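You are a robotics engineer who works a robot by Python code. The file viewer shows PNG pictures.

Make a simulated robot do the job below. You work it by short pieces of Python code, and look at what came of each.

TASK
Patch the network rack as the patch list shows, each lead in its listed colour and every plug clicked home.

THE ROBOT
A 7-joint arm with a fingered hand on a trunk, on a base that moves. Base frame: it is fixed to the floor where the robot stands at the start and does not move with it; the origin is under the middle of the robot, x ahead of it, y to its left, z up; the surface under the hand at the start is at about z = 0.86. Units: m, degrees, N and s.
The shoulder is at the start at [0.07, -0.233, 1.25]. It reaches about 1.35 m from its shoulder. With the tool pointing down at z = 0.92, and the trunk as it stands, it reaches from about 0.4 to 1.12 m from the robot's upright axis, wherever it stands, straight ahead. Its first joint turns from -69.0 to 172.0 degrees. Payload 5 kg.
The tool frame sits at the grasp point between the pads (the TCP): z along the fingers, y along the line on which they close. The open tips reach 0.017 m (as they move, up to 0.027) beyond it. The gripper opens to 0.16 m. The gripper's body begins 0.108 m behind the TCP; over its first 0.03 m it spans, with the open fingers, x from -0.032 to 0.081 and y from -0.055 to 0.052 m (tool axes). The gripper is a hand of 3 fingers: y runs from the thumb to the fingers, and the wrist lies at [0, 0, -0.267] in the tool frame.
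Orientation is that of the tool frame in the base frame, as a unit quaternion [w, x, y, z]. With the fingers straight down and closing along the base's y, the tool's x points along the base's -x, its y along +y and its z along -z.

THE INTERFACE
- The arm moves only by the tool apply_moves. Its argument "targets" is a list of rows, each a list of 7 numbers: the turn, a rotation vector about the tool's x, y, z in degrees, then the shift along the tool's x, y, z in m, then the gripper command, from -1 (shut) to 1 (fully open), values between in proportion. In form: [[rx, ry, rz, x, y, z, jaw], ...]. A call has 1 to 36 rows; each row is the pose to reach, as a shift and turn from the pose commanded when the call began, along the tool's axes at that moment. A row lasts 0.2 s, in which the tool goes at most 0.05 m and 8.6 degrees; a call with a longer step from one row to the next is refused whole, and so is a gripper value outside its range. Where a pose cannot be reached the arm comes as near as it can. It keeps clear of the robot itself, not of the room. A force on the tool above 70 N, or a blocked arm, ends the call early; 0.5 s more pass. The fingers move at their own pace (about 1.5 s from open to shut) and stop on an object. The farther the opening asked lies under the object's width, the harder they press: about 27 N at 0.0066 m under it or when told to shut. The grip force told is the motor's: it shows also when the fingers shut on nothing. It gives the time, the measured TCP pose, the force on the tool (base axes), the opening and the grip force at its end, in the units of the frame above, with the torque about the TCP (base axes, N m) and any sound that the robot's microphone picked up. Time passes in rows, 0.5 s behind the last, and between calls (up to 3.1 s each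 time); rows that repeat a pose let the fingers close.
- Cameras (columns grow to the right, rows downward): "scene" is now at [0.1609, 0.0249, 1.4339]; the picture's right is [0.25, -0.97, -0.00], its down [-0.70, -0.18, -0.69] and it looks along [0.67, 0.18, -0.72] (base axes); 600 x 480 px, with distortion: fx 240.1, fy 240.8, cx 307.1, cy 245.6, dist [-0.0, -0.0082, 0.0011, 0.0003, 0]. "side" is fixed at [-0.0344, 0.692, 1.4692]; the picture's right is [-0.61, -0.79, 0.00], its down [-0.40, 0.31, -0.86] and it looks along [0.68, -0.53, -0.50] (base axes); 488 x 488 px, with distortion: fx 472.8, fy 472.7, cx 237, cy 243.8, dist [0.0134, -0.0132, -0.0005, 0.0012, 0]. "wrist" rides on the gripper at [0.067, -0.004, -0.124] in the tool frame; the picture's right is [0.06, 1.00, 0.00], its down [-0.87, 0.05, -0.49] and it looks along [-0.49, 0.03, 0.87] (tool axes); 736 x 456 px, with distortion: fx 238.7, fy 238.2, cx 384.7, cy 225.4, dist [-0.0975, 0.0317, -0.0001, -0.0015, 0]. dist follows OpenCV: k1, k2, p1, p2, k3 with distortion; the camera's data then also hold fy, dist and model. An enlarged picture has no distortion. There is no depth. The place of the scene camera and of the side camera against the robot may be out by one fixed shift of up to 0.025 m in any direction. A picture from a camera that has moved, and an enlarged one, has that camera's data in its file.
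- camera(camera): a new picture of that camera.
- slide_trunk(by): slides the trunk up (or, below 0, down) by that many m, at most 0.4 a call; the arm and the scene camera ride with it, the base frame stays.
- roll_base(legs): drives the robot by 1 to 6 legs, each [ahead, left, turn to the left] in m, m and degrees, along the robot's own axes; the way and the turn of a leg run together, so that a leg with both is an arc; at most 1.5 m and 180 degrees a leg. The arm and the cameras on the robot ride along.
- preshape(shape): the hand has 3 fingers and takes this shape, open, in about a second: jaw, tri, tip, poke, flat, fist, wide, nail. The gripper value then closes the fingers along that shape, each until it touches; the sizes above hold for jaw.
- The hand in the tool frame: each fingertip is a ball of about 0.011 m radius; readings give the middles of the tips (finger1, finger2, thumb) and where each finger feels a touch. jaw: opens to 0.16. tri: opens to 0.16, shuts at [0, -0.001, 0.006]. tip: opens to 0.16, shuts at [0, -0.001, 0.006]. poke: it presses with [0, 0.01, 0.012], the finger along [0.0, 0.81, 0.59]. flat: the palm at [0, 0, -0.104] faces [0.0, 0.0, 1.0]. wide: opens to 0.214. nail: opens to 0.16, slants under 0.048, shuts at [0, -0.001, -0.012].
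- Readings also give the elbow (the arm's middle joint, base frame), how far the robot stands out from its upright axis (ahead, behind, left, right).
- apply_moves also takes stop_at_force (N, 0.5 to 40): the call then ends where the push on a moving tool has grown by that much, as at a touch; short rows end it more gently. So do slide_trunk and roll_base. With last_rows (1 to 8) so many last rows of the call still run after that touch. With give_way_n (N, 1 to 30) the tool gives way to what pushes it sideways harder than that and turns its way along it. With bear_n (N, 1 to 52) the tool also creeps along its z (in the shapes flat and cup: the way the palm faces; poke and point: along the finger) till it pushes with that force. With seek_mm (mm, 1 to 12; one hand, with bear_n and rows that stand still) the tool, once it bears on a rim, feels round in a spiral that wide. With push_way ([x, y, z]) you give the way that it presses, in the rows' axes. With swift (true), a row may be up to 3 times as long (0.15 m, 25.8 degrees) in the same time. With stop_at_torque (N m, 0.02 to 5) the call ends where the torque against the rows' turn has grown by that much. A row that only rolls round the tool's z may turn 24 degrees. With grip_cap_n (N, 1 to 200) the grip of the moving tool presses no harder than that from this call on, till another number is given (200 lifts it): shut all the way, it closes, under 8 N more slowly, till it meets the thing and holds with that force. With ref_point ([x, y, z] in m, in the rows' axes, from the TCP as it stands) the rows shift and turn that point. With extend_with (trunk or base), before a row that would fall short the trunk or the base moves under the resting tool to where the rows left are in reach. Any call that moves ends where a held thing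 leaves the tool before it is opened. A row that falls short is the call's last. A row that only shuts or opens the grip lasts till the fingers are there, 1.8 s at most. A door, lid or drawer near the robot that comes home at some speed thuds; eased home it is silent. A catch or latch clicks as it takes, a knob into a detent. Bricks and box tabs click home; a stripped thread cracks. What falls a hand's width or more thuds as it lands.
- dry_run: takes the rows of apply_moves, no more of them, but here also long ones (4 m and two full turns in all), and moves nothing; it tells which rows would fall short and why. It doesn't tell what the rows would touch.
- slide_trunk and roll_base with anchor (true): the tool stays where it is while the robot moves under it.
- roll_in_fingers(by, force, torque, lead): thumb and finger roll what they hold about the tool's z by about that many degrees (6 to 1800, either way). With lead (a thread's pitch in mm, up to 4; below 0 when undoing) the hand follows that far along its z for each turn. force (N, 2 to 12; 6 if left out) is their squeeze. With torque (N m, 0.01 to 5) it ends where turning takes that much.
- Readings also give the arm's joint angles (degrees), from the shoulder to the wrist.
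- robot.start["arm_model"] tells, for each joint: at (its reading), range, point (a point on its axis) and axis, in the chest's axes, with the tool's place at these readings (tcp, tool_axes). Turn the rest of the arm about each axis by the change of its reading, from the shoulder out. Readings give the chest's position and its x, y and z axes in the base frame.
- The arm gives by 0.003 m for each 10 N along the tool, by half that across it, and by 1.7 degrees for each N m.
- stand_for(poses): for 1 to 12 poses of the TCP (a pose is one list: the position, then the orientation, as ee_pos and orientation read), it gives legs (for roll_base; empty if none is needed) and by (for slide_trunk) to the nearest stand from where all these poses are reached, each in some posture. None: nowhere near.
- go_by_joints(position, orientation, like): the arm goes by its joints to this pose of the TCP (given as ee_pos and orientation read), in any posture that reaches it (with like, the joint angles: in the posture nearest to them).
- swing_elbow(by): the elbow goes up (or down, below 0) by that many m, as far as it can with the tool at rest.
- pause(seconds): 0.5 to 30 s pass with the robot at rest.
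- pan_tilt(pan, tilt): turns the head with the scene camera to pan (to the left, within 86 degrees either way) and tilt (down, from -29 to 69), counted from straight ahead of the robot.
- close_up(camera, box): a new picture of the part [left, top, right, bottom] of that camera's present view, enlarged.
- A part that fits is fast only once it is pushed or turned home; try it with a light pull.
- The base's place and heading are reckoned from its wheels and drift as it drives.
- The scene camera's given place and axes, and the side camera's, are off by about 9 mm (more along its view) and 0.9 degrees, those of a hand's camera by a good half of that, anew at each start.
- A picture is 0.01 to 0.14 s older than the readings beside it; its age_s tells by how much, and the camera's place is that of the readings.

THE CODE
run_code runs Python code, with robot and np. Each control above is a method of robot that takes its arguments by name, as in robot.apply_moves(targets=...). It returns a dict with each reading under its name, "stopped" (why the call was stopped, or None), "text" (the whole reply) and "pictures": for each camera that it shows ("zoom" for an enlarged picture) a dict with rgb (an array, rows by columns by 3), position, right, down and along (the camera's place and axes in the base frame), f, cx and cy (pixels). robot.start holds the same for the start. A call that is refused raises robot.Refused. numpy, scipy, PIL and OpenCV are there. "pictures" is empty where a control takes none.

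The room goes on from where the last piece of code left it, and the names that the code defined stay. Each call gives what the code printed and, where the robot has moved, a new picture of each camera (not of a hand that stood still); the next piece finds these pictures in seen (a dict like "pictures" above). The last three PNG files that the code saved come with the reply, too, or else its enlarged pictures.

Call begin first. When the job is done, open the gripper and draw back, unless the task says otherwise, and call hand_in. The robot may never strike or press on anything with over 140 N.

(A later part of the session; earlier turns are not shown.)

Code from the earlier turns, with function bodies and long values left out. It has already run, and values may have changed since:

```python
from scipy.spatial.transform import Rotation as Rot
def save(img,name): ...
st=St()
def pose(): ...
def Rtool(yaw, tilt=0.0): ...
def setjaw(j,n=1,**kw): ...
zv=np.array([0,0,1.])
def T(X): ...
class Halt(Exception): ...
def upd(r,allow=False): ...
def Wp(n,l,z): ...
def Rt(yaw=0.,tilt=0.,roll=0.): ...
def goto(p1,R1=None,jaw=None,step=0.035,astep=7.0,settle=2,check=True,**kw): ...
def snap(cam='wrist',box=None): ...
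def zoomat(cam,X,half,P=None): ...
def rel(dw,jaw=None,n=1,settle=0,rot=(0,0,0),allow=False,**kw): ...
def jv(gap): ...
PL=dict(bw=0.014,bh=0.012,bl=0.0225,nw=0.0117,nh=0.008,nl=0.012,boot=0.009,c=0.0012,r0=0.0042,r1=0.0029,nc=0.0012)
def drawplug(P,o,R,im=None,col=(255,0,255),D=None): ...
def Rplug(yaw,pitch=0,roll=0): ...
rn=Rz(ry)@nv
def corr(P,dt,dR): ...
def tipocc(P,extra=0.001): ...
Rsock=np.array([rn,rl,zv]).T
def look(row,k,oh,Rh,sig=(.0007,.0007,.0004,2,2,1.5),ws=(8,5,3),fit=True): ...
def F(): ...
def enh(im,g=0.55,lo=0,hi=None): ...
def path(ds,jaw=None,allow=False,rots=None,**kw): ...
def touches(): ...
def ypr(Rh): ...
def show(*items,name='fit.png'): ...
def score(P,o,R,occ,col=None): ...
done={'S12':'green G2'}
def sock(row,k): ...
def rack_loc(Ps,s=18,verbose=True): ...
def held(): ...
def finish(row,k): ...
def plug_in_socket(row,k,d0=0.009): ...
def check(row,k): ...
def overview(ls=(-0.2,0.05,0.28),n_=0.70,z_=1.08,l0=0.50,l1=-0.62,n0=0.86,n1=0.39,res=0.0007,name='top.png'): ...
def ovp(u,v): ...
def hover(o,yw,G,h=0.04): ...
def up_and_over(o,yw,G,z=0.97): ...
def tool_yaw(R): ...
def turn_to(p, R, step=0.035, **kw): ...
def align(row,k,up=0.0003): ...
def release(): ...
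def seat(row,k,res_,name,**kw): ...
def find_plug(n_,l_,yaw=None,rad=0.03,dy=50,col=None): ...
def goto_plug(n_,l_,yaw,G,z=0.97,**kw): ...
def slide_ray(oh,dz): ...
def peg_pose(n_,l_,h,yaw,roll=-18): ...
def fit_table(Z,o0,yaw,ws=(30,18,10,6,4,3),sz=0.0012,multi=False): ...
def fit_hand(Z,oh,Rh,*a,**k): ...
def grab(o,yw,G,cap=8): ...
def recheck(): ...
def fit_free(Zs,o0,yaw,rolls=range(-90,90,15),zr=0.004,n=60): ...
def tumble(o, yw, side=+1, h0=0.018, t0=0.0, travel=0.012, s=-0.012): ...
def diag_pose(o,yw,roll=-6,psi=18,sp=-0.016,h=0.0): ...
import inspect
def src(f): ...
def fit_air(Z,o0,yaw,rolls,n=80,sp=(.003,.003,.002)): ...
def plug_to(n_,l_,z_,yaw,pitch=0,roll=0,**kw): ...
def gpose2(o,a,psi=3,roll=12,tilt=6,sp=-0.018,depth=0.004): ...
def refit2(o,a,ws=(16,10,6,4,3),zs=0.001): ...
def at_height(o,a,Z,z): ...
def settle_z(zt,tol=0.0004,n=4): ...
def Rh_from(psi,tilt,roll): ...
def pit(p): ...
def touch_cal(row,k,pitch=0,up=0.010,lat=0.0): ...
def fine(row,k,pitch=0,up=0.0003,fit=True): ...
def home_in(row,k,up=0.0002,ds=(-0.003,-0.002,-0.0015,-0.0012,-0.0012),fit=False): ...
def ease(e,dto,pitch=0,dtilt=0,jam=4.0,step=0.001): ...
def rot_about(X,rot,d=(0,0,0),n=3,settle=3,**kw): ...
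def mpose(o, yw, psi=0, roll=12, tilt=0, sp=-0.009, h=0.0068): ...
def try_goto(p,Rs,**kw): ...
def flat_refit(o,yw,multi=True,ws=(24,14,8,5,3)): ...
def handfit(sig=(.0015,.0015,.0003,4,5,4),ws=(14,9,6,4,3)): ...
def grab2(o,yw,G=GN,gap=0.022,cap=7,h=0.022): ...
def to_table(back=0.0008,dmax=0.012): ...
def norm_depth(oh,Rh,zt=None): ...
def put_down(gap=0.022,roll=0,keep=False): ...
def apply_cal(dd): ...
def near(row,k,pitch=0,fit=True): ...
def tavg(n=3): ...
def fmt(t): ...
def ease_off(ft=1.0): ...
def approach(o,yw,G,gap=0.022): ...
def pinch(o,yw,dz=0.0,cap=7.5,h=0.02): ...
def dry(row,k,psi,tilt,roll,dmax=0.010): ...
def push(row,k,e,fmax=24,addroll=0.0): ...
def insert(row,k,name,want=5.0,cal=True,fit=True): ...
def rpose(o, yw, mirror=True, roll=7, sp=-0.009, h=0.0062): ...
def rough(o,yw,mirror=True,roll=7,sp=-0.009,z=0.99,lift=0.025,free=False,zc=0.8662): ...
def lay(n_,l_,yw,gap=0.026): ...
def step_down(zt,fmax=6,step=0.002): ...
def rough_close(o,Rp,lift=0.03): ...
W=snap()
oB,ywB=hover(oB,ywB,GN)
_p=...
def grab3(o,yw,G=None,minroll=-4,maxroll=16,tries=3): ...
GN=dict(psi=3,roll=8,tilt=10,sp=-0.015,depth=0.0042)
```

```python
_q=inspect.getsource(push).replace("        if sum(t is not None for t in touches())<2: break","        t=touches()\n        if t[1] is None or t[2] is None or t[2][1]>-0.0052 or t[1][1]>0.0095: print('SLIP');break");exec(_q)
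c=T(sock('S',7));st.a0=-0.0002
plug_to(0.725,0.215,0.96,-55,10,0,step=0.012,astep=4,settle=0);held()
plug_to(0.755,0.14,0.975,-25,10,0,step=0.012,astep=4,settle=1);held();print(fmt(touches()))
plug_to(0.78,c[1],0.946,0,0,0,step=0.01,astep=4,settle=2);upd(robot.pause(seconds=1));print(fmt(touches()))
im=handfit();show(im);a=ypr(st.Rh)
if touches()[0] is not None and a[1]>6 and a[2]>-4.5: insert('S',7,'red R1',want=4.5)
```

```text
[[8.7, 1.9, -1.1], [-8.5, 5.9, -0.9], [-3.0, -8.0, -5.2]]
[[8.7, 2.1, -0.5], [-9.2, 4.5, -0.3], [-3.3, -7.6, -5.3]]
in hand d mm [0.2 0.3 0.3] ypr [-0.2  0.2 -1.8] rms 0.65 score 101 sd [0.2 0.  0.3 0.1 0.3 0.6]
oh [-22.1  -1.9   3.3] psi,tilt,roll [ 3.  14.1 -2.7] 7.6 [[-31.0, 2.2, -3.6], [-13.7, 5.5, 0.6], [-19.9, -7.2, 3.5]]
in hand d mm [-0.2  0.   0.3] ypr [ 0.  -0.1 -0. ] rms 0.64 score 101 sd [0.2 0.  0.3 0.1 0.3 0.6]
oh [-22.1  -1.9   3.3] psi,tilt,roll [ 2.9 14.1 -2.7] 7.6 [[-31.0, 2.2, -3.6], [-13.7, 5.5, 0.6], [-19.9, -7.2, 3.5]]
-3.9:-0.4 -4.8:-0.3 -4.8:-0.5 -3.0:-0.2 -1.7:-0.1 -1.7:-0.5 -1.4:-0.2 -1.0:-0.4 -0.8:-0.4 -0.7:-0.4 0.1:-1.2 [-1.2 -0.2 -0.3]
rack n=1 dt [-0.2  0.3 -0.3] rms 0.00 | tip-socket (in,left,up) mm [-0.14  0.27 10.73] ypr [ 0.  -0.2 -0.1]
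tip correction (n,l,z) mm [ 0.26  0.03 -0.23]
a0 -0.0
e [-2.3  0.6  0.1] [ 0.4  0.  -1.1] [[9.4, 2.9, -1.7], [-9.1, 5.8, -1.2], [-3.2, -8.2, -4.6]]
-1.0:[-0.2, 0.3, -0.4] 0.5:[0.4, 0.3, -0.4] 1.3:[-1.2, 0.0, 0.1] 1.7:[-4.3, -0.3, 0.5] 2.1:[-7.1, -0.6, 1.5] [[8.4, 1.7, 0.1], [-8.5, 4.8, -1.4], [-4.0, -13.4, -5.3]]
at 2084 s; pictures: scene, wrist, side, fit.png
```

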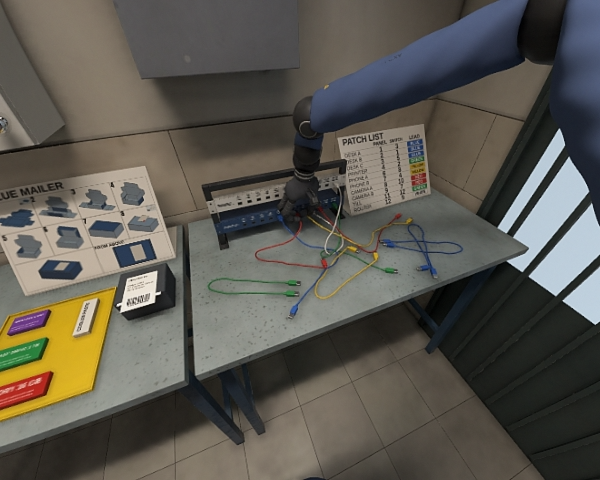

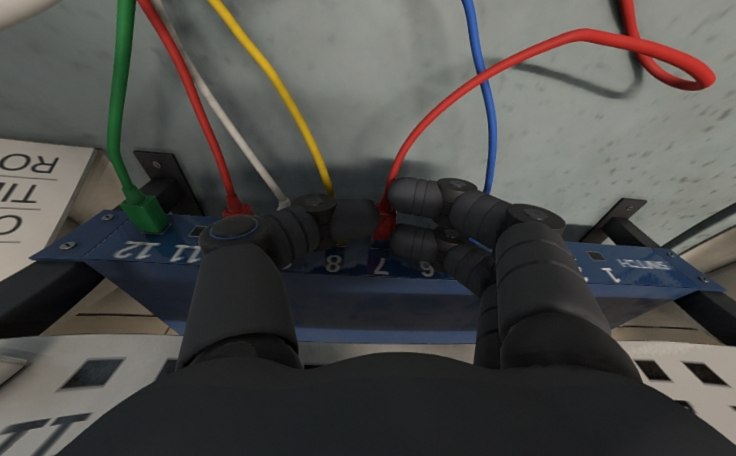

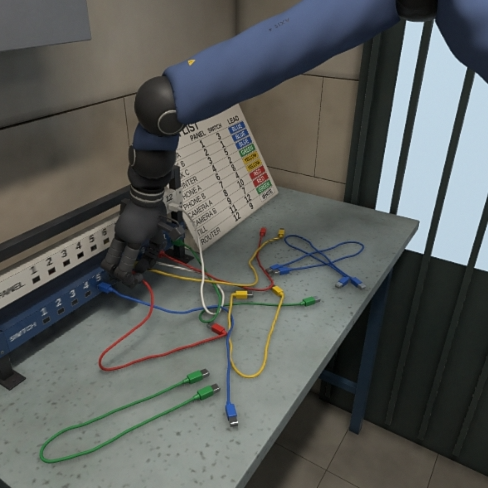

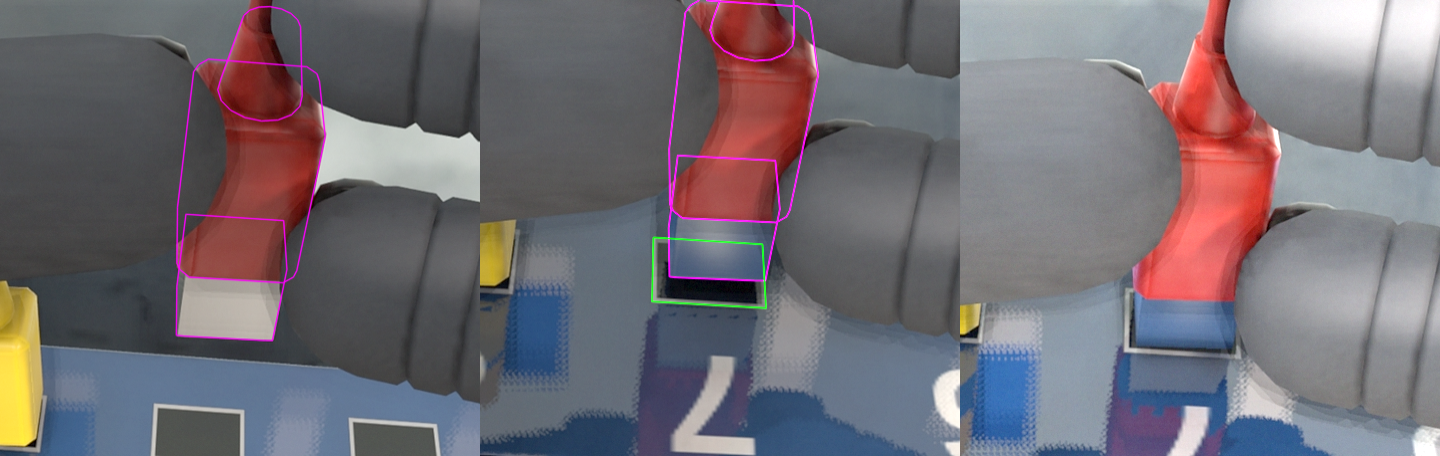

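```python
_,_,e,a,im=look('S',7,st.oh,st.Rh,fit=False)
for i in range(2):
    p,R=pose();rot_about(p+R@(st.oh-0.012*st.Rh[:,0]),-rn*2.5,n=3,settle=3);upd(robot.pause(seconds=0.5));print(F(),fmt(touches()))
oh_,Rh_,e,a,im=look('S',7,st.oh,st.Rh,sig=(.0006,.0006,.0002,2,2,4),ws=(8,5,3,3));show(enh(im[:,:736],0.7))
```

```text
rack n=2 dt [-0.9  0.2  0.2] rms 0.05 | tip-socket (in,left,up) mm [ 4.04 -0.17  0.15] ypr [ 0.3 -0.  -1.1]
[-1.5  0.3  0.7] [[10.0, 2.0, -1.5], [-9.6, 5.9, -1.4], [-1.0, -9.0, -5.5]]
[-1.   0.8  1.2] [[9.4, 1.3, -0.4], [-10.7, 4.4, -2.1], [0.5, -8.4, -6.5]]
rack n=3 dt [-0.8  1.4  0.4] rms 0.04 | in hand d mm [0.3 0.  0. ] ypr [ 1.2 -3.1  3.7] rms 0.62 score 72 sd [0.2 0.  0.2 0.2 0.4 0.9]
tip-socket (in,left,up) mm [ 4.38 -0.11 -1.5 ] ypr [ 1.2 -2.7 -2.1]
at 2087 s; pictures: scene, wrist, side, fit.png
```

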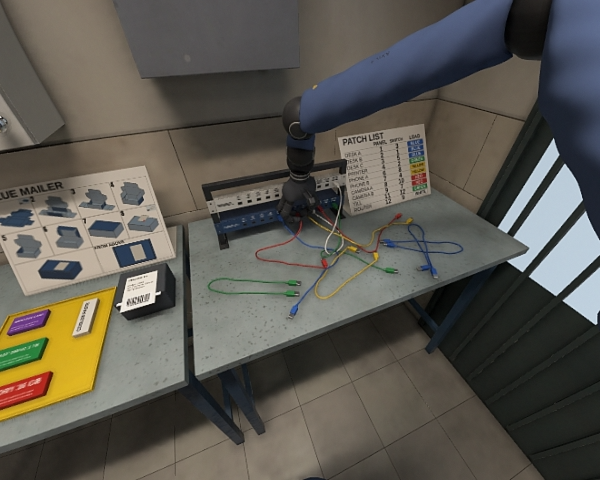

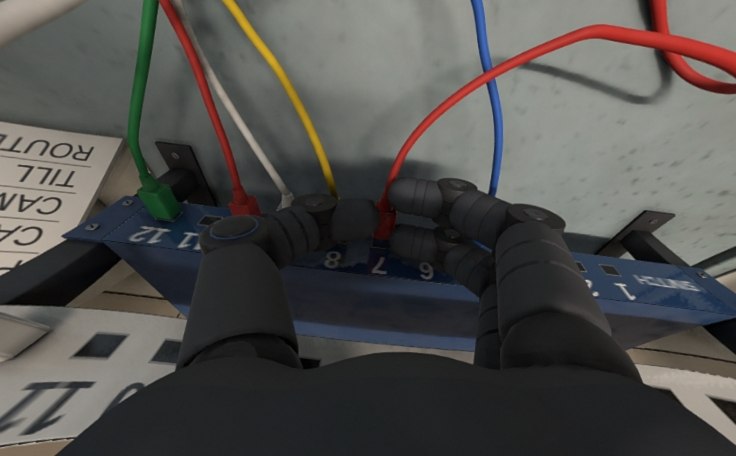

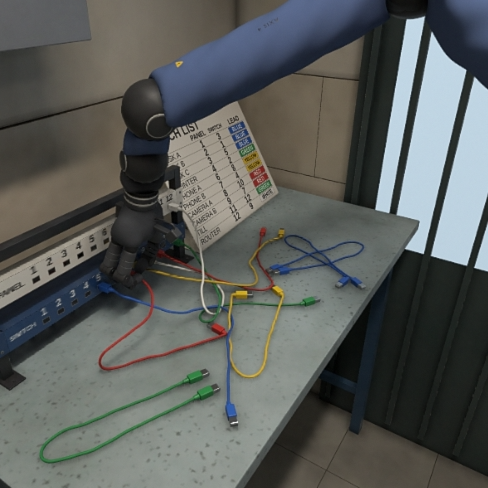

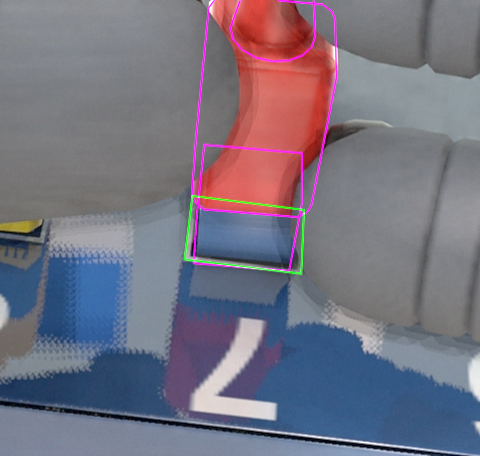

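```python
_q=_q.replace("d=e[0]*1000+cum+0.3*f[0]","d=e[0]*1000+cum+0.2*f[0]").replace("if d>3.3 else 0","if d>2.3 else 0").replace("if d>5.5 and not hard","if d>6.0 and not hard").replace("if f[0]<-5.5 and d<4.0:","if f[0]<-6.0 and d<4.0:");exec(_q)
e=np.array([0.0042,0,0]);res_=push('S',7,e,addroll=2.0)
if res_=='snap': seat('S',7,res_,'red R1')
else: show(enh(zoomat('wrist',sock('S',7)-rn*0.015,62)['rgb'],0.7))
```

```text
4.5:[-4.8, -0.5, 0.8] 5.7:[-5.3, -0.4, 0.9] 7.0:[-5.5, -0.8, 0.7] 7.4:[-9.9, -0.7, 1.0] 8.5:[-11.2, 0.1, -0.0] 8.9:[-15.3, -1.0, 2.0] 11.9:[-6.8, -2.1, 3.6] 12.9:[-8.6, -0.2, 1.7] 14.1:[-8.9, -0.0, 2.1] 14.7:[-12.5, -1.6, 0.1] 15.6:[-14.4, 0.3, 1.8] 15.6:[-20.8, -2.8, 3.0] 16.2:[-24.4, -2.8, 3.2]
snapped False dmax 15.1 [None, [-15.3, 7.7, -1.7], [-3.3, -7.3, -3.6]] 25.0
at 2099 s; pictures: scene, wrist, side, fit.png
```

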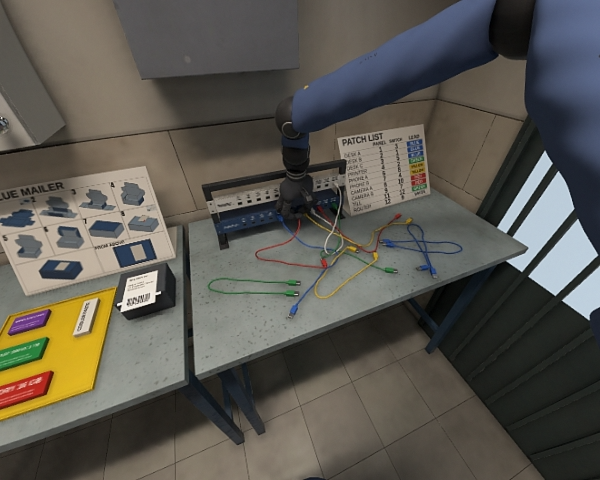

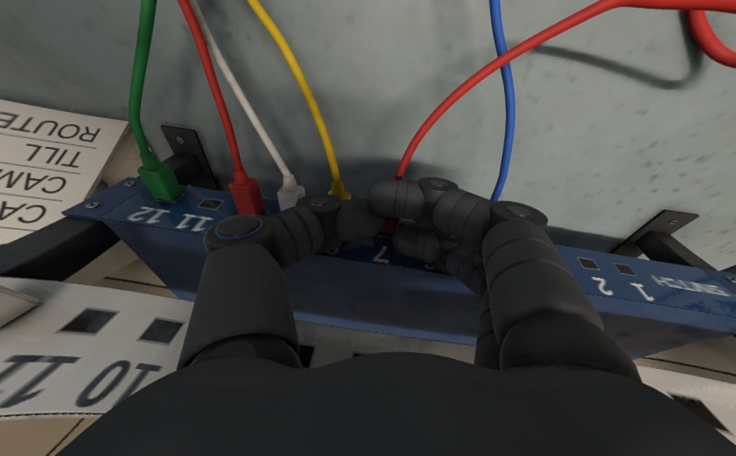

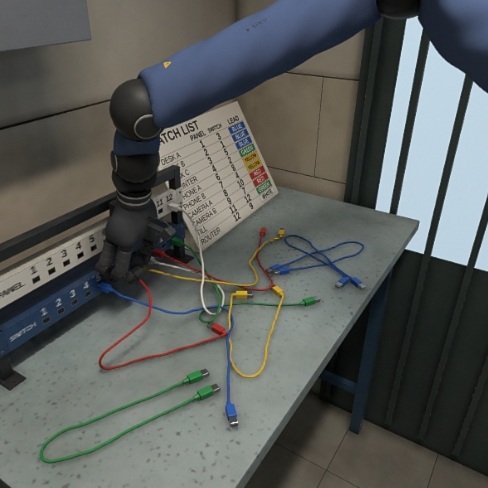

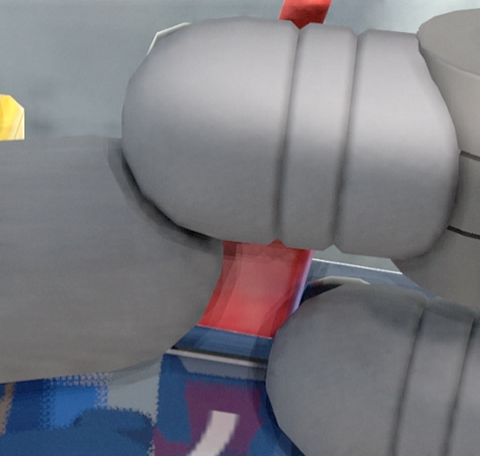

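```python
setjaw(jv(0.013),n=2,grip_cap_n=5);upd(robot.pause(seconds=0.8));print(F(),fmt(touches()),st.r['fingertips'])
im0=enh(zoomat('wrist',sock('S',7)-rn*0.015,62)['rgb'],0.7)
rel(Rsock@[-0.004,0,0.0005],n=4,settle=3);print(F(),fmt(touches()))
im1=enh(zoomat('wrist',sock('S',7)-rn*0.015,62)['rgb'],0.7);show(im0,im1)
```

```text
[-0.2  0.1  1.8] [None, None, [1.9, -24.6, -1.6]] [[0.0143, 0.0184, -0.0126], [-0.014, 0.0169, -0.0127], [-0.0004, -0.02, -0.0122]]
[-8.7  0.1  2.7] [None, [-22.8, 12.3, -5.1], [1.2, -25.3, -3.6]]
at 2104 s; pictures: scene, wrist, side, fit.png
```

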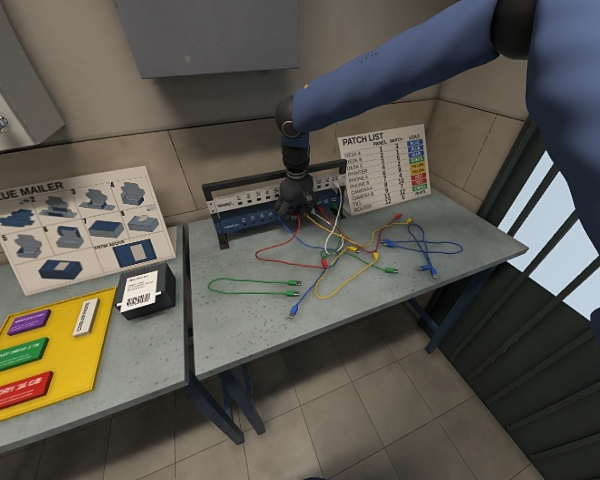

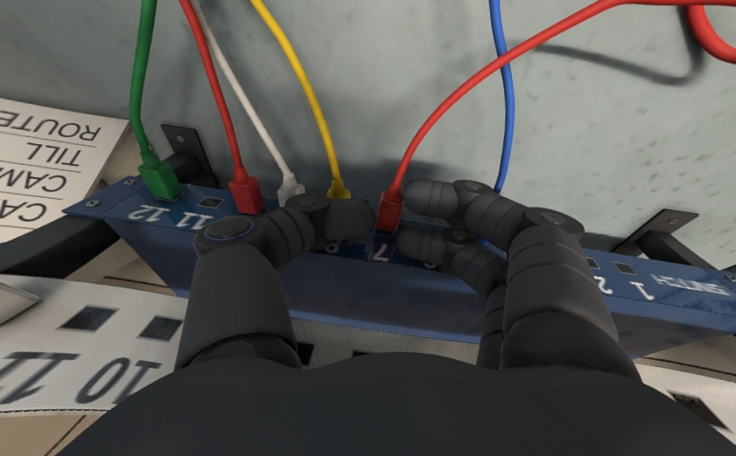

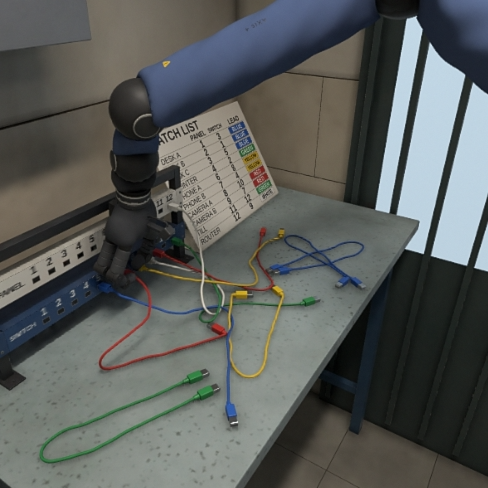

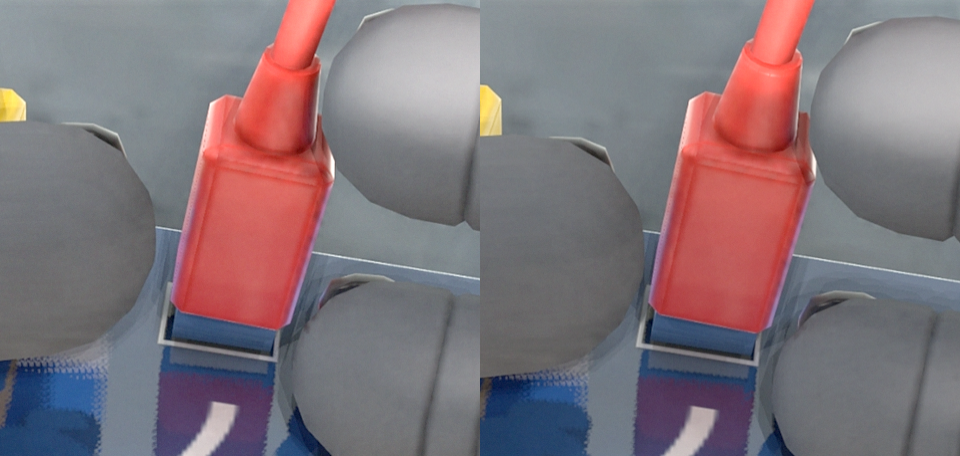

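```python
path([Rsock@[-0.002*i,0,0.0012*i] for i in(1,2,3,4,5,6,7,7,7)]);upd(robot.pause(seconds=0.6));print(F(),fmt(touches()))
oh_,Rh_,dep,im=plug_in_socket('S',7);show(im)
```

```text
[ 0.2  0.2 -0.1] [None, None, None]
rack n=2 dt [-0.5 -0.8 -0.3] rms 0.02 | depth 8.1 [ 0.0594 -0.2955] [-2.5 -0.4  0.8] rms 0.73
at 2107 s; pictures: scene, wrist, side, fit.png
```

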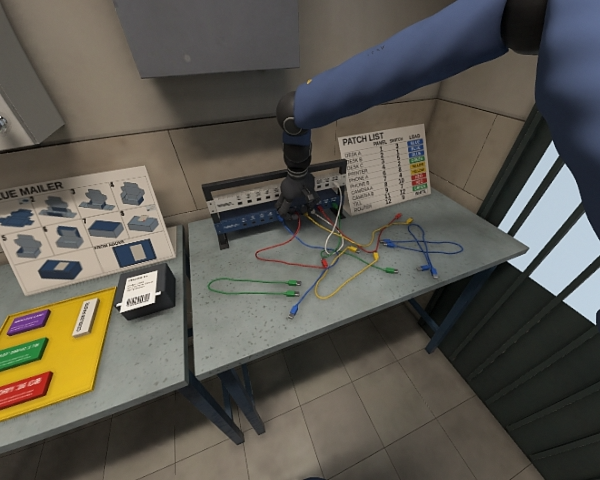

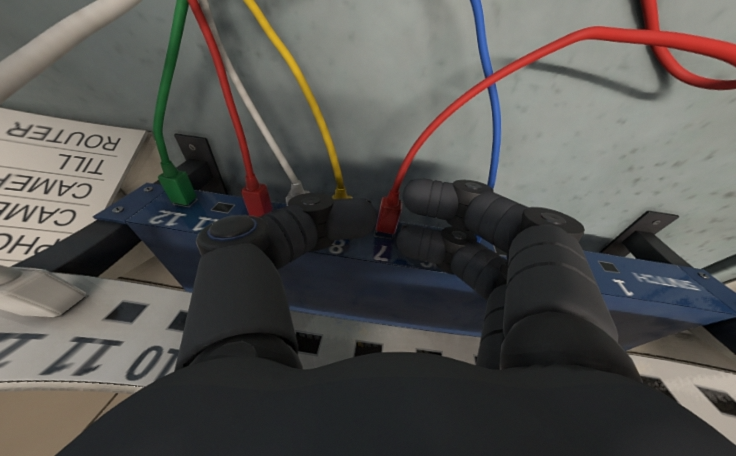

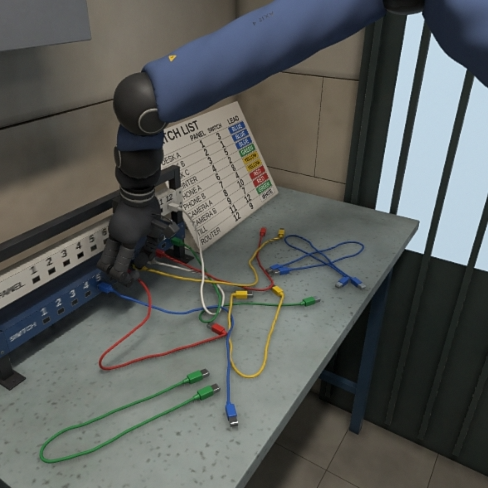

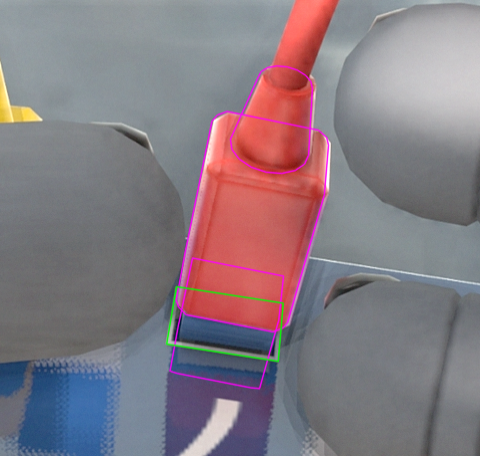

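```python
def ball_err(row,k,tb):
    W=snap();Zw=zoomat('wrist',sock(row,k)+zv*0.008,150,W);dt,dR=rack_loc([Zw],verbose=False);Zc=corr(Zw,dt,dR);return Rsock.T@(Zc['tp']+Zc['tR']@tb-sock(row,k))
TB=np.array([-0.015,0.0138,-0.0118])
def finger_set(row,k,dep,lat=0.011,up=0.0075,roll=-4):
    R=Rsock@Rtool(4,-1)@Rot.from_euler('x',roll,degrees=True).as_matrix();X=np.array([-(PL['nl']-dep)-PL['bl']-0.0075-0.004,lat,up])
    p0,_=pose();p1=sock(row,k)+Rsock@(X+[0,0.002,0.014])-R@TB
    goto([p1[0],p1[1],max(p1[2],p0[2])],R,step=0.008,astep=4,settle=2,stop_at_force=4);setjaw(jv(0.0075),n=2,grip_cap_n=25);upd(robot.pause(seconds=0.5))
    for off in([0,0.002,0.005],[0,0,0],[0,0,0],[0,0,0]):
        e=ball_err(row,k,TB);d=X+off-e
        if not any(off) and abs(d[1])<0.0007 and abs(d[2])<0.0008: break
        rel(Rsock@d*0.9,n=4,settle=3,stop_at_force=5);upd(robot.pause(seconds=0.5))
    e=ball_err(row,k,TB);print('ball at',(e*1000).round(1),F(),fmt(touches()));st.im3=enh(zoomat('wrist',sock(row,k)-rn*0.025,70)['rgb'],0.7);return e
def finger_push(row,k,e,fmax=30):
    log=[];snapped=False;cum=0
    for i in range(22):
        r=rel(Rsock@[0.0013,0,0],n=2,settle=2);cum+=1.3;f=F();d=e[0]*1000+cum+0.2*f[0];log.append('%.1f:%s'%(d,f.tolist()))
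        if 'snap' in r['text']: snapped=True
        if f[0]<-fmax or (snapped and f[0]<-11) or d>-26: break
    print(' '.join(log));print('snapped',snapped,fmt(touches()));st.im3=enh(zoomat('wrist',sock(row,k)-rn*0.025,70)['rgb'],0.7)
    path([Rsock@[-0.003*i,0,0] for i in(1,2,3)]+[Rsock@[-0.009-0.0007*i,0.0004*i,0.003*i] for i in(1,2,4,7,10,10)]);upd(robot.pause(seconds=0.5));return snapped
e=finger_set('S',7,0.0081,lat=0.0115);show(st.im3)
```

```text
ball at [-39.7  12.8   6.8] [-0.2  0.1  0.4] [None, None, None]
at 2119 s; pictures: scene, wrist, side, fit.png
```

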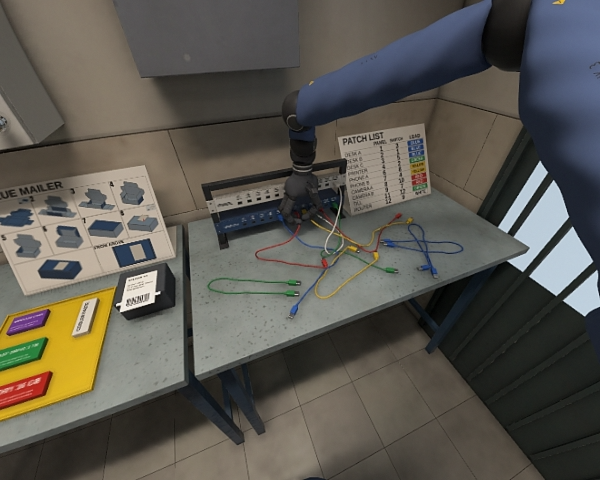

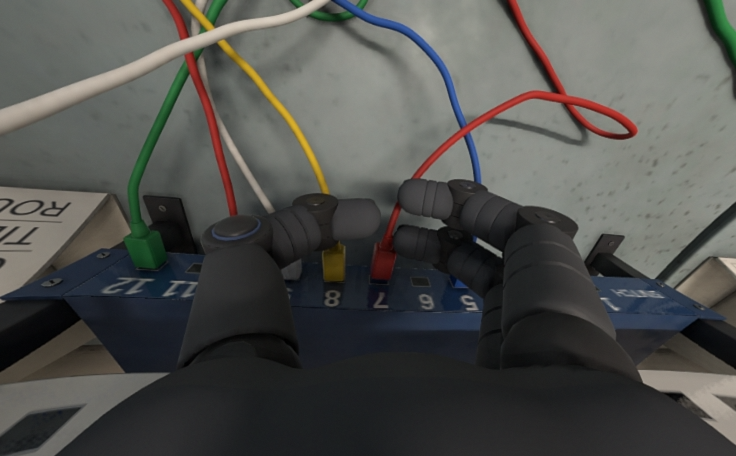

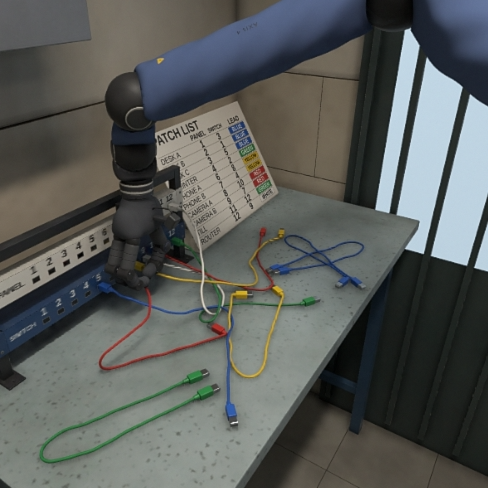

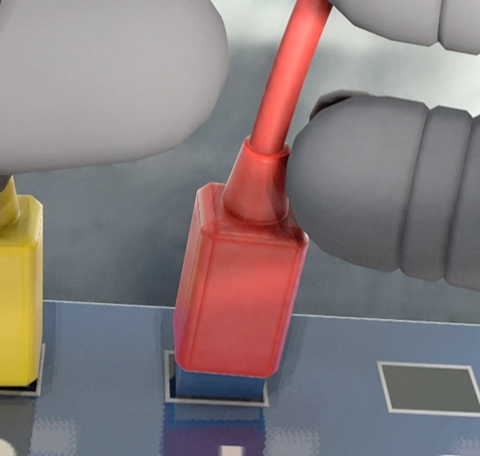

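```python
rel(Rsock@[0.0005,-0.0014,0.0003],n=2,settle=3);upd(robot.pause(seconds=0.5));e=ball_err('S',7,TB);print(e*1000,F(),fmt(touches()))
ok=finger_push('S',7,e)
im=check('S',7);show(st.im3,im)
if ok: done['S7']='red R1'
```

```text
[-38.9608  11.5962   7.4247] [-0.4 -0.2  0.9] [None, None, None]
-37.8:[-0.5, 0.1, 0.1] -36.7:[-1.7, 0.5, 0.8] -35.8:[-3.7, 0.8, 0.5] -34.8:[-5.3, 0.4, 0.8] -34.1:[-8.0, 1.5, 1.0] -34.0:[-14.0, 2.0, 2.4] -32.9:[-15.3, 3.1, 1.8] -32.5:[-19.7, 3.6, 2.5] -32.0:[-23.9, 2.9, 3.0] -31.3:[-26.9, 3.5, 4.8] -31.6:[-34.5, 3.9, 4.9]
snapped False [None, [-21.2, 8.0, -4.2], None]
rack n=8 dt [-0.7 -0.9  0.5] rms 0.07 | depth 9.7 [-0.1849  0.0663] [ 0.  -2.1  0. ] rms 0.62
at 2136 s; pictures: scene, wrist, side, fit.png
```

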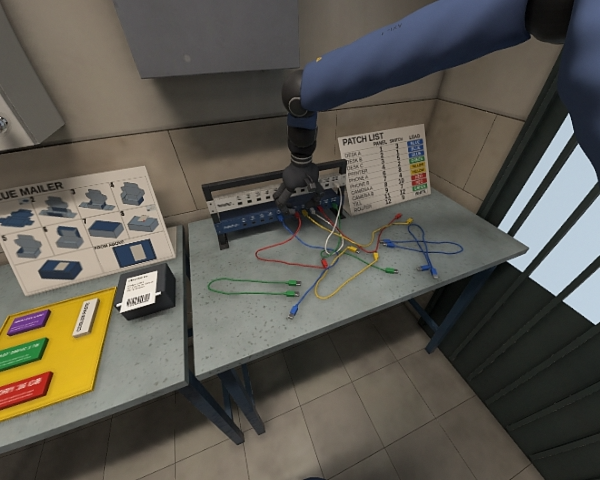

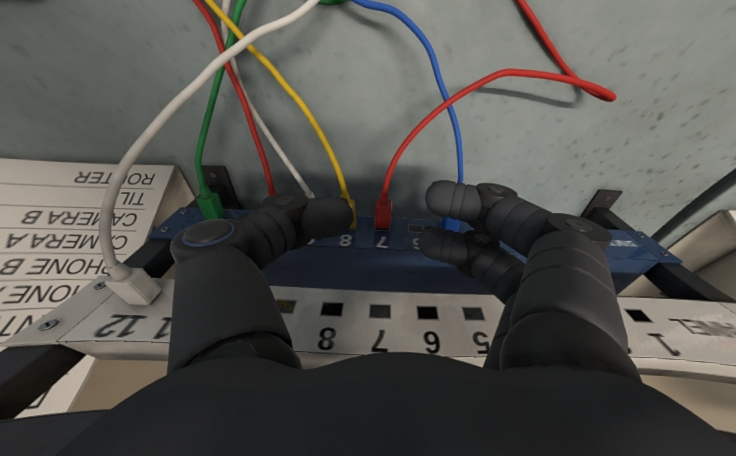

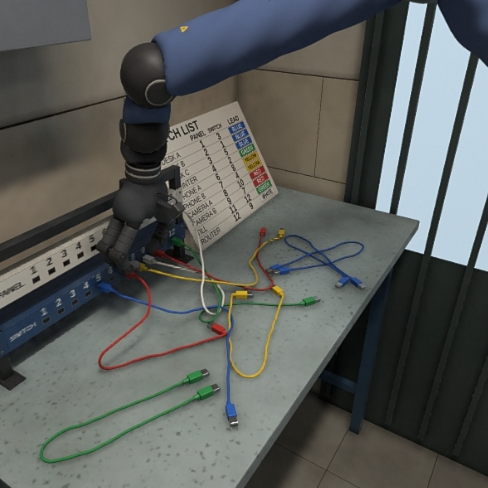

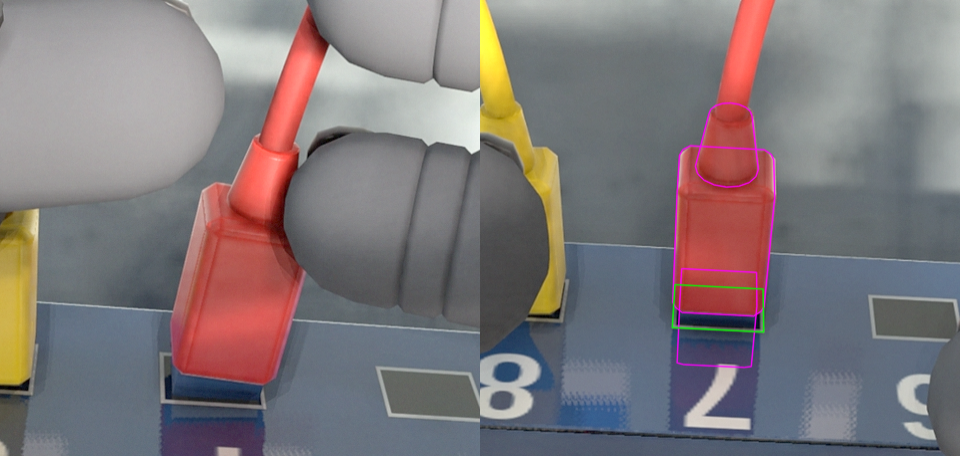

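```python
def finger_push(row,k,e,fmax=32,ky=0.24,kz=0.10):
    log=[];snapped=False;cum=0;f=F();ims=[]
    for i in range(24):
        ax=max(-f[0],0)+(3 if f[0]<-1 else 0);dy=np.clip((f[1]-ky*ax)*0.00018,-.0006,.0004);dz=np.clip((f[2]-kz*ax)*0.0002,-.0005,.0005)
        if f[0]>-1: dy=dz=0
        r=rel(Rsock@[0.0011,dy,dz],n=2,settle=2);cum+=1.1;f=F();d=e[0]*1000+cum+0.3*f[0];log.append('%.1f:%s'%(d,f.tolist()))
        if 'snap' in r['text']: snapped=True
        if f[0]<-fmax or (snapped and f[0]<-11) or d>-27: break
    print(' '.join(log));print('snapped',snapped,fmt(touches()));st.im3=enh(zoomat('wrist',sock(row,k)-rn*0.025,70)['rgb'],0.7)
    path([Rsock@[-0.003*i,0.0006*i,0] for i in(1,2,3,4)]+[Rsock@[-0.012-0.0007*i,0.0024+0.0003*i,0.003*i] for i in(1,2,4,7,10,10)]);upd(robot.pause(seconds=0.5));return snapped
e=finger_set('S',7,0.0097,lat=0.0105,up=0.007);im0=st.im3
ok=finger_push('S',7,e)
im=check('S',7);show(im0,st.im3,im)
if ok: done['S7']='red R1'
```

```text
ball at [-37.9   9.9   6.8] [0.5 0.8 1. ] [None, None, None]
  >> heard: snap
-37.2:[-1.2, -0.5, 0.8] -36.1:[-1.3, 0.1, 0.6] -35.2:[-1.9, 0.3, -0.3] -34.7:[-3.7, 1.5, 0.6] -34.4:[-6.4, 2.0, 1.0] -34.1:[-9.3, 1.5, 1.8] -33.5:[-10.8, 2.1, 1.6] -32.3:[-10.6, 2.6, 1.1] -31.6:[-12.0, 3.0, 1.4]
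snapped True [None, [-20.7, 7.6, -6.9], None]
rack n=8 dt [-1.   0.1 -0. ] rms 0.08 | depth 13.3 [-0.2898  0.1104] [-0.  -0.7  0. ] rms 0.58
at 2161 s; pictures: scene, wrist, side, fit.png
```

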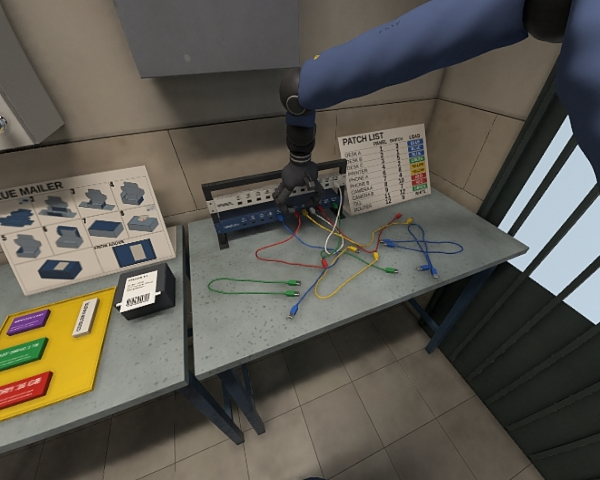

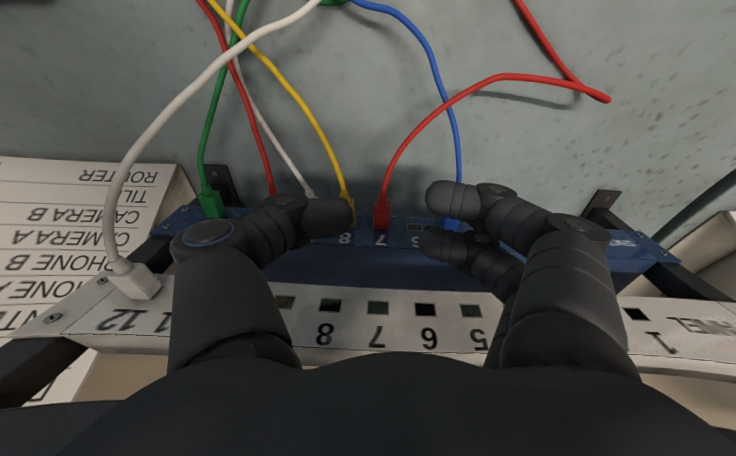

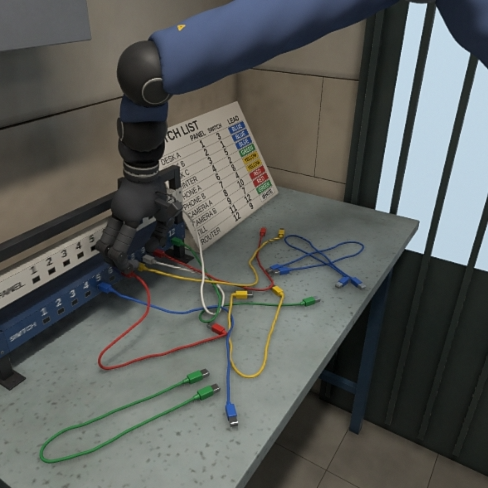

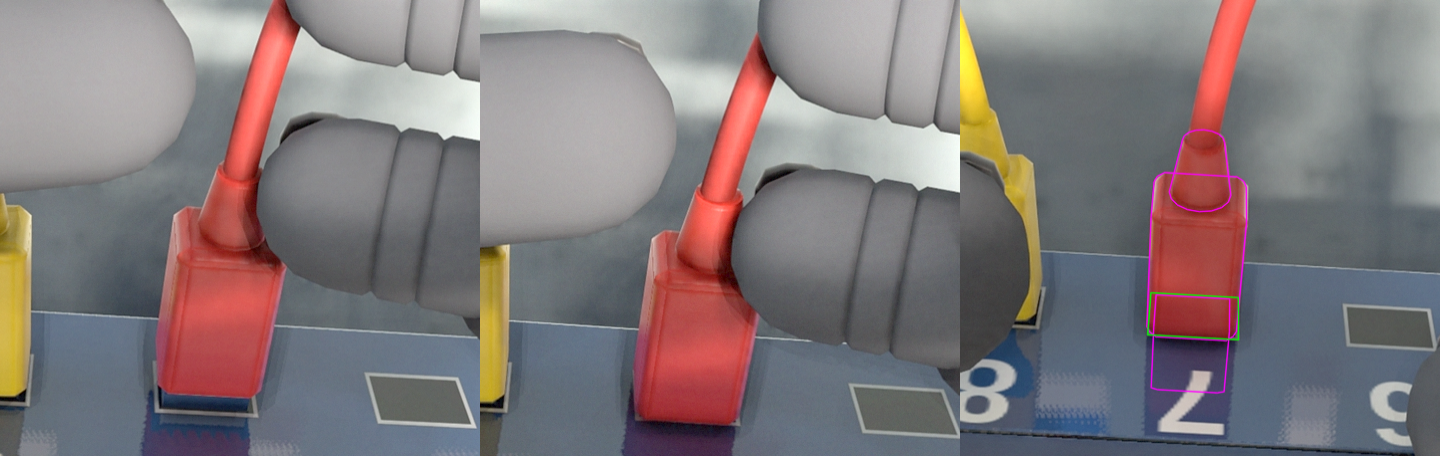

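```python
def push(row,k,e,addroll=0.0):
    log=[];snapped=False;f=np.zeros(3);hard=False;d=e[0]*1000;cum=0;rolled=0
    for i in range(16):
        kw={}
        if d>4.5 and not hard: hard=True;kw=dict(grip_cap_n=16)
        dr=min(addroll-rolled,max(2.2,addroll/3)) if d>2.2 else 0;rolled+=dr
        p,R=pose();r=rot_about(p+R@(st.oh-0.012*st.Rh[:,0]),-rn*dr,Rsock@[0.0011,np.clip(f[1]*0.0001,-.0003,.0003),np.clip(f[2]*0.0001,-.0003,.0003)],n=2,settle=2,**kw);cum+=1.1
        f=F();d=e[0]*1000+cum+0.2*f[0];log.append('%.1f:%s'%(d,f.tolist()));t=touches()
        if 'snap' in r['text']: snapped=True;break
        if f[0]<-6.5 and d<3.5: print(' '.join(log),fmt(t));return 'jam'
        if f[0]<-8.5 or d>9.0: break
        if t[1] is None or t[2] is None or t[2][1]>-0.0052 or t[1][1]>0.0095: print('SLIP');break
    print(' '.join(log),fmt(touches()),st.r['gripper_force']);return 'snap' if snapped else 'part'
def seat(row,k,res_,name):
    if res_=='part':
        _,_,e,a,im=look(row,k,st.oh,st.Rh,fit=False)
        if e[0]<0.0058: show(enh(im[:,:736],0.7));raise Halt('not deep enough')
    setjaw(jv(0.013),n=2,grip_cap_n=5);upd(robot.pause(seconds=0.6))
    path([Rsock@[-0.002*i,0,0.0012*i] for i in(1,2,3,4,5,6,7,7,7)]);upd(robot.pause(seconds=0.6))
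    ok=res_=='snap';ims=[st.im2]
    for j in range(2):
        if ok: break
        oh_,Rh_,dep,im=plug_in_socket(row,k);ims=[im];show(im)
        Z=zoomat('wrist',sock(row,k)-rn*0.015,62);sc=score(Z,Z['tp']+Z['tR']@oh_,Z['tR']@Rh_,tipocc(Z,0.0003))
        if dep<0.005 or dep>0.0118: raise Halt('odd depth %.4f'%dep)
        tail=(Rsock.T@Z['tR']@Rh_[:,0])*-0.024
        e=finger_set(row,k,dep,lat=0.0102+0.5*tail[1],up=0.007+0.5*tail[2]);ok=finger_push(row,k,e,fmax=26);ims.append(st.im3)
    im=check(row,k);show(*ims,im)
    if ok: done[row+str(k)]=name
    print('OK' if ok else 'NOT SNAPPED',list(done))
def insert(row,k,name,want=4.5,cal=True,fit=True):
    import io,contextlib
    im0=handfit();a=ypr(st.Rh);show(im0)
    if touches()[0] is None or a[1]<5 or (want>0 and a[2]<-5): raise Halt('pinch has changed')
    if cal:
        with contextlib.redirect_stdout(io.StringIO()): dd=touch_cal(row,k,0,up=0.0,lat=0.0154) if row=='P' else touch_cal(row,k,0,up=0.010)
        apply_cal(dd)
    with contextlib.redirect_stdout(io.StringIO()): e=near(row,k,fit=fit)
    print('e',(e*1000).round(1),st.a.round(1),fmt(touches()));show(im0,st.im2)
    if abs(e[1])>0.0011 or abs(e[2])>0.0012 or abs(st.a).max()>3.5: raise Halt('not centred')
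    res_=push(row,k,e,addroll=max(0,want-ypr(st.Rh)[2]));st.res=res_
    if res_=='jam': show(im0,st.im2,enh(zoomat('wrist',sock(row,k)-rn*0.015,62)['rgb'],0.7));raise Halt('jam')
    seat(row,k,res_,name)
goto(Wp(0.72,0.13,1.10),Rt(0,0),settle=0)
overview(ls=(0.25,0.07,-0.12,-0.3),n_=0.62,z_=1.10,l0=0.48,l1=-0.46,res=0.0006,n1=0.41)
```

```text
at 2175 s; pictures: scene, wrist, side, top.png
```

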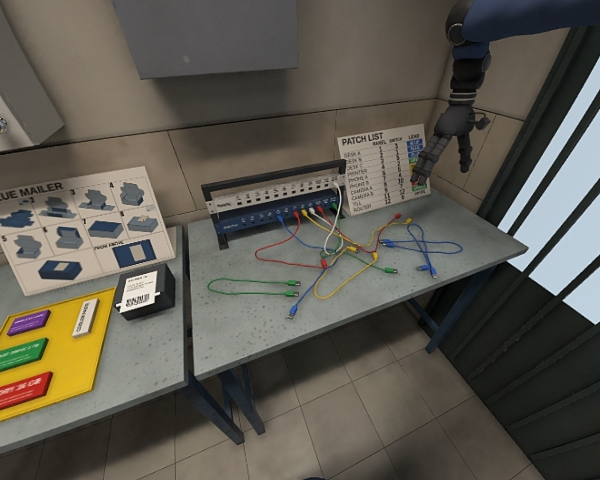

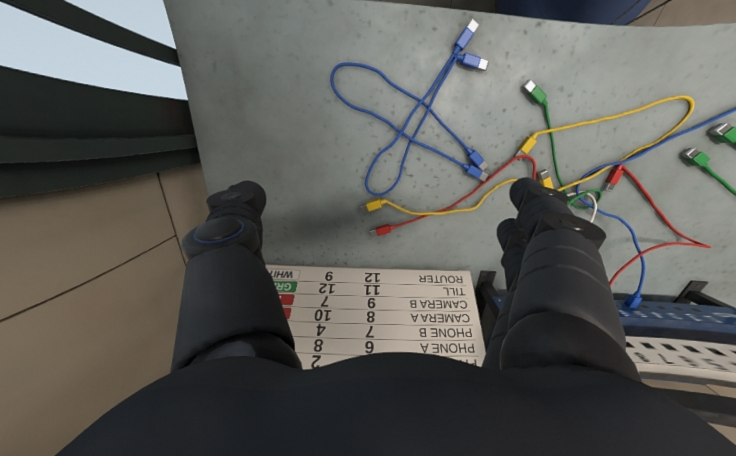

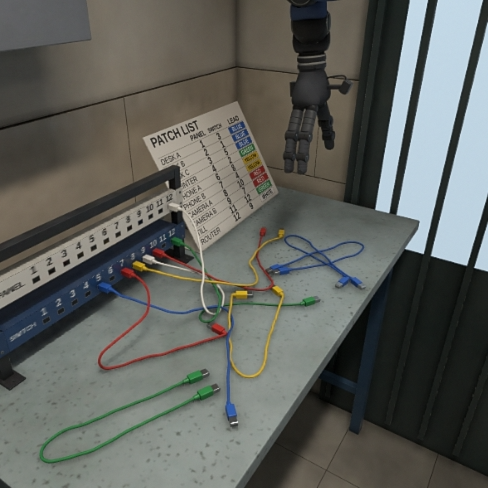

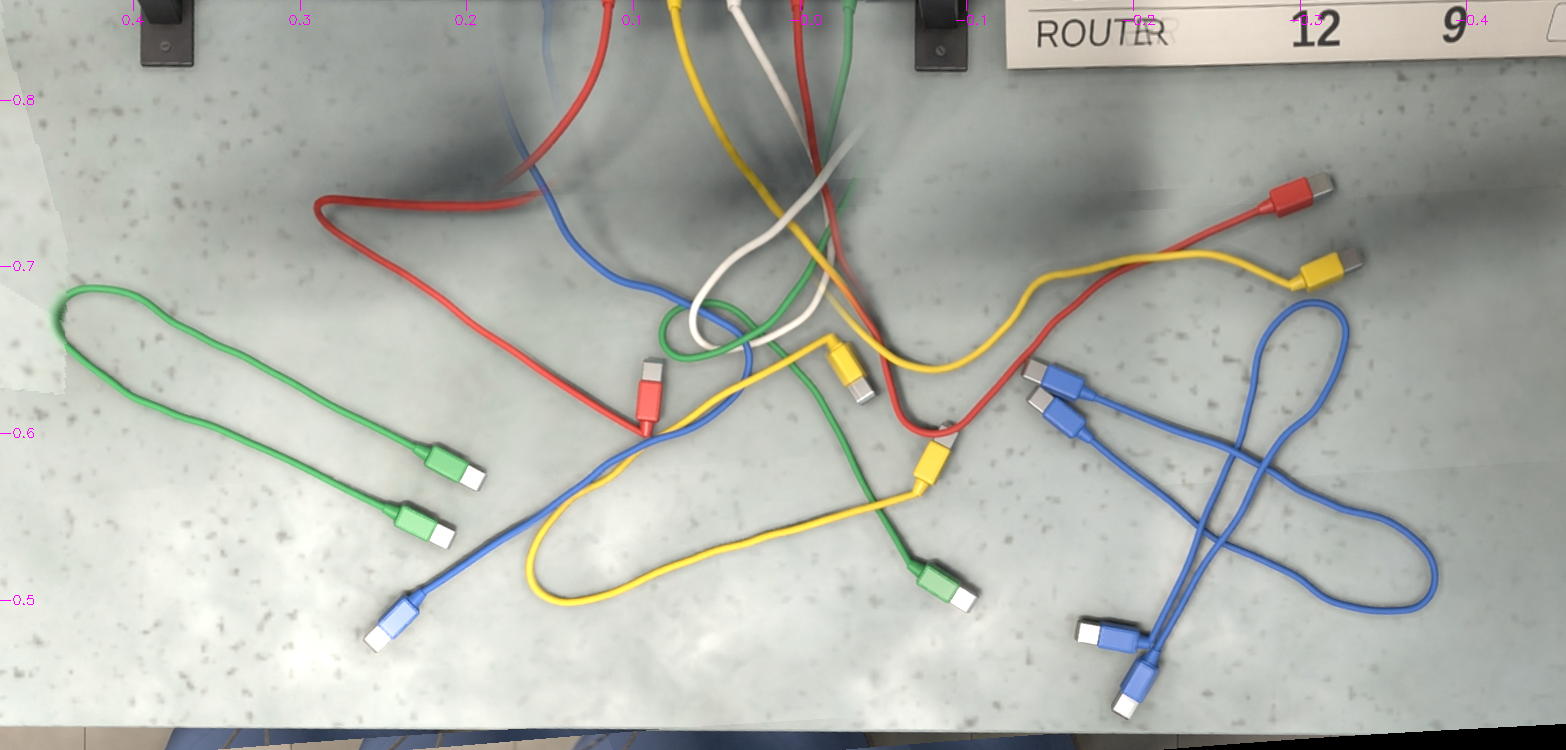

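```python
st.col='red';oA=ovp(651,383);print(T(oA))
goto(Wp(0.62,0.09,1.08),Rt(-5,0),jaw=jv(0.024),settle=0)
rough(oA,-4,mirror=False,z=1.0,free=True,roll=8)
```

```text
[0.6302 0.0894 0.866 ]
plug [0.629  0.0887 0.8659] [-6.2 -3.3 -0.1] sc 178 rms 0.56
plug [0.63   0.0904 0.8661] [-6.1 -3.1 -0.1] sc 207 rms 0.59
closed z 0.8657 [[10.9, 2.6, -3.9], [-10.1, 5.0, -0.9], [3.5, -10.2, -4.0]]
lifted 5.3 [[10.6, 3.2, -3.3], [-10.2, 4.1, -1.5], [6.3, -10.4, -3.3]]
at 2197 s; pictures: scene, wrist, side, fit.png
```

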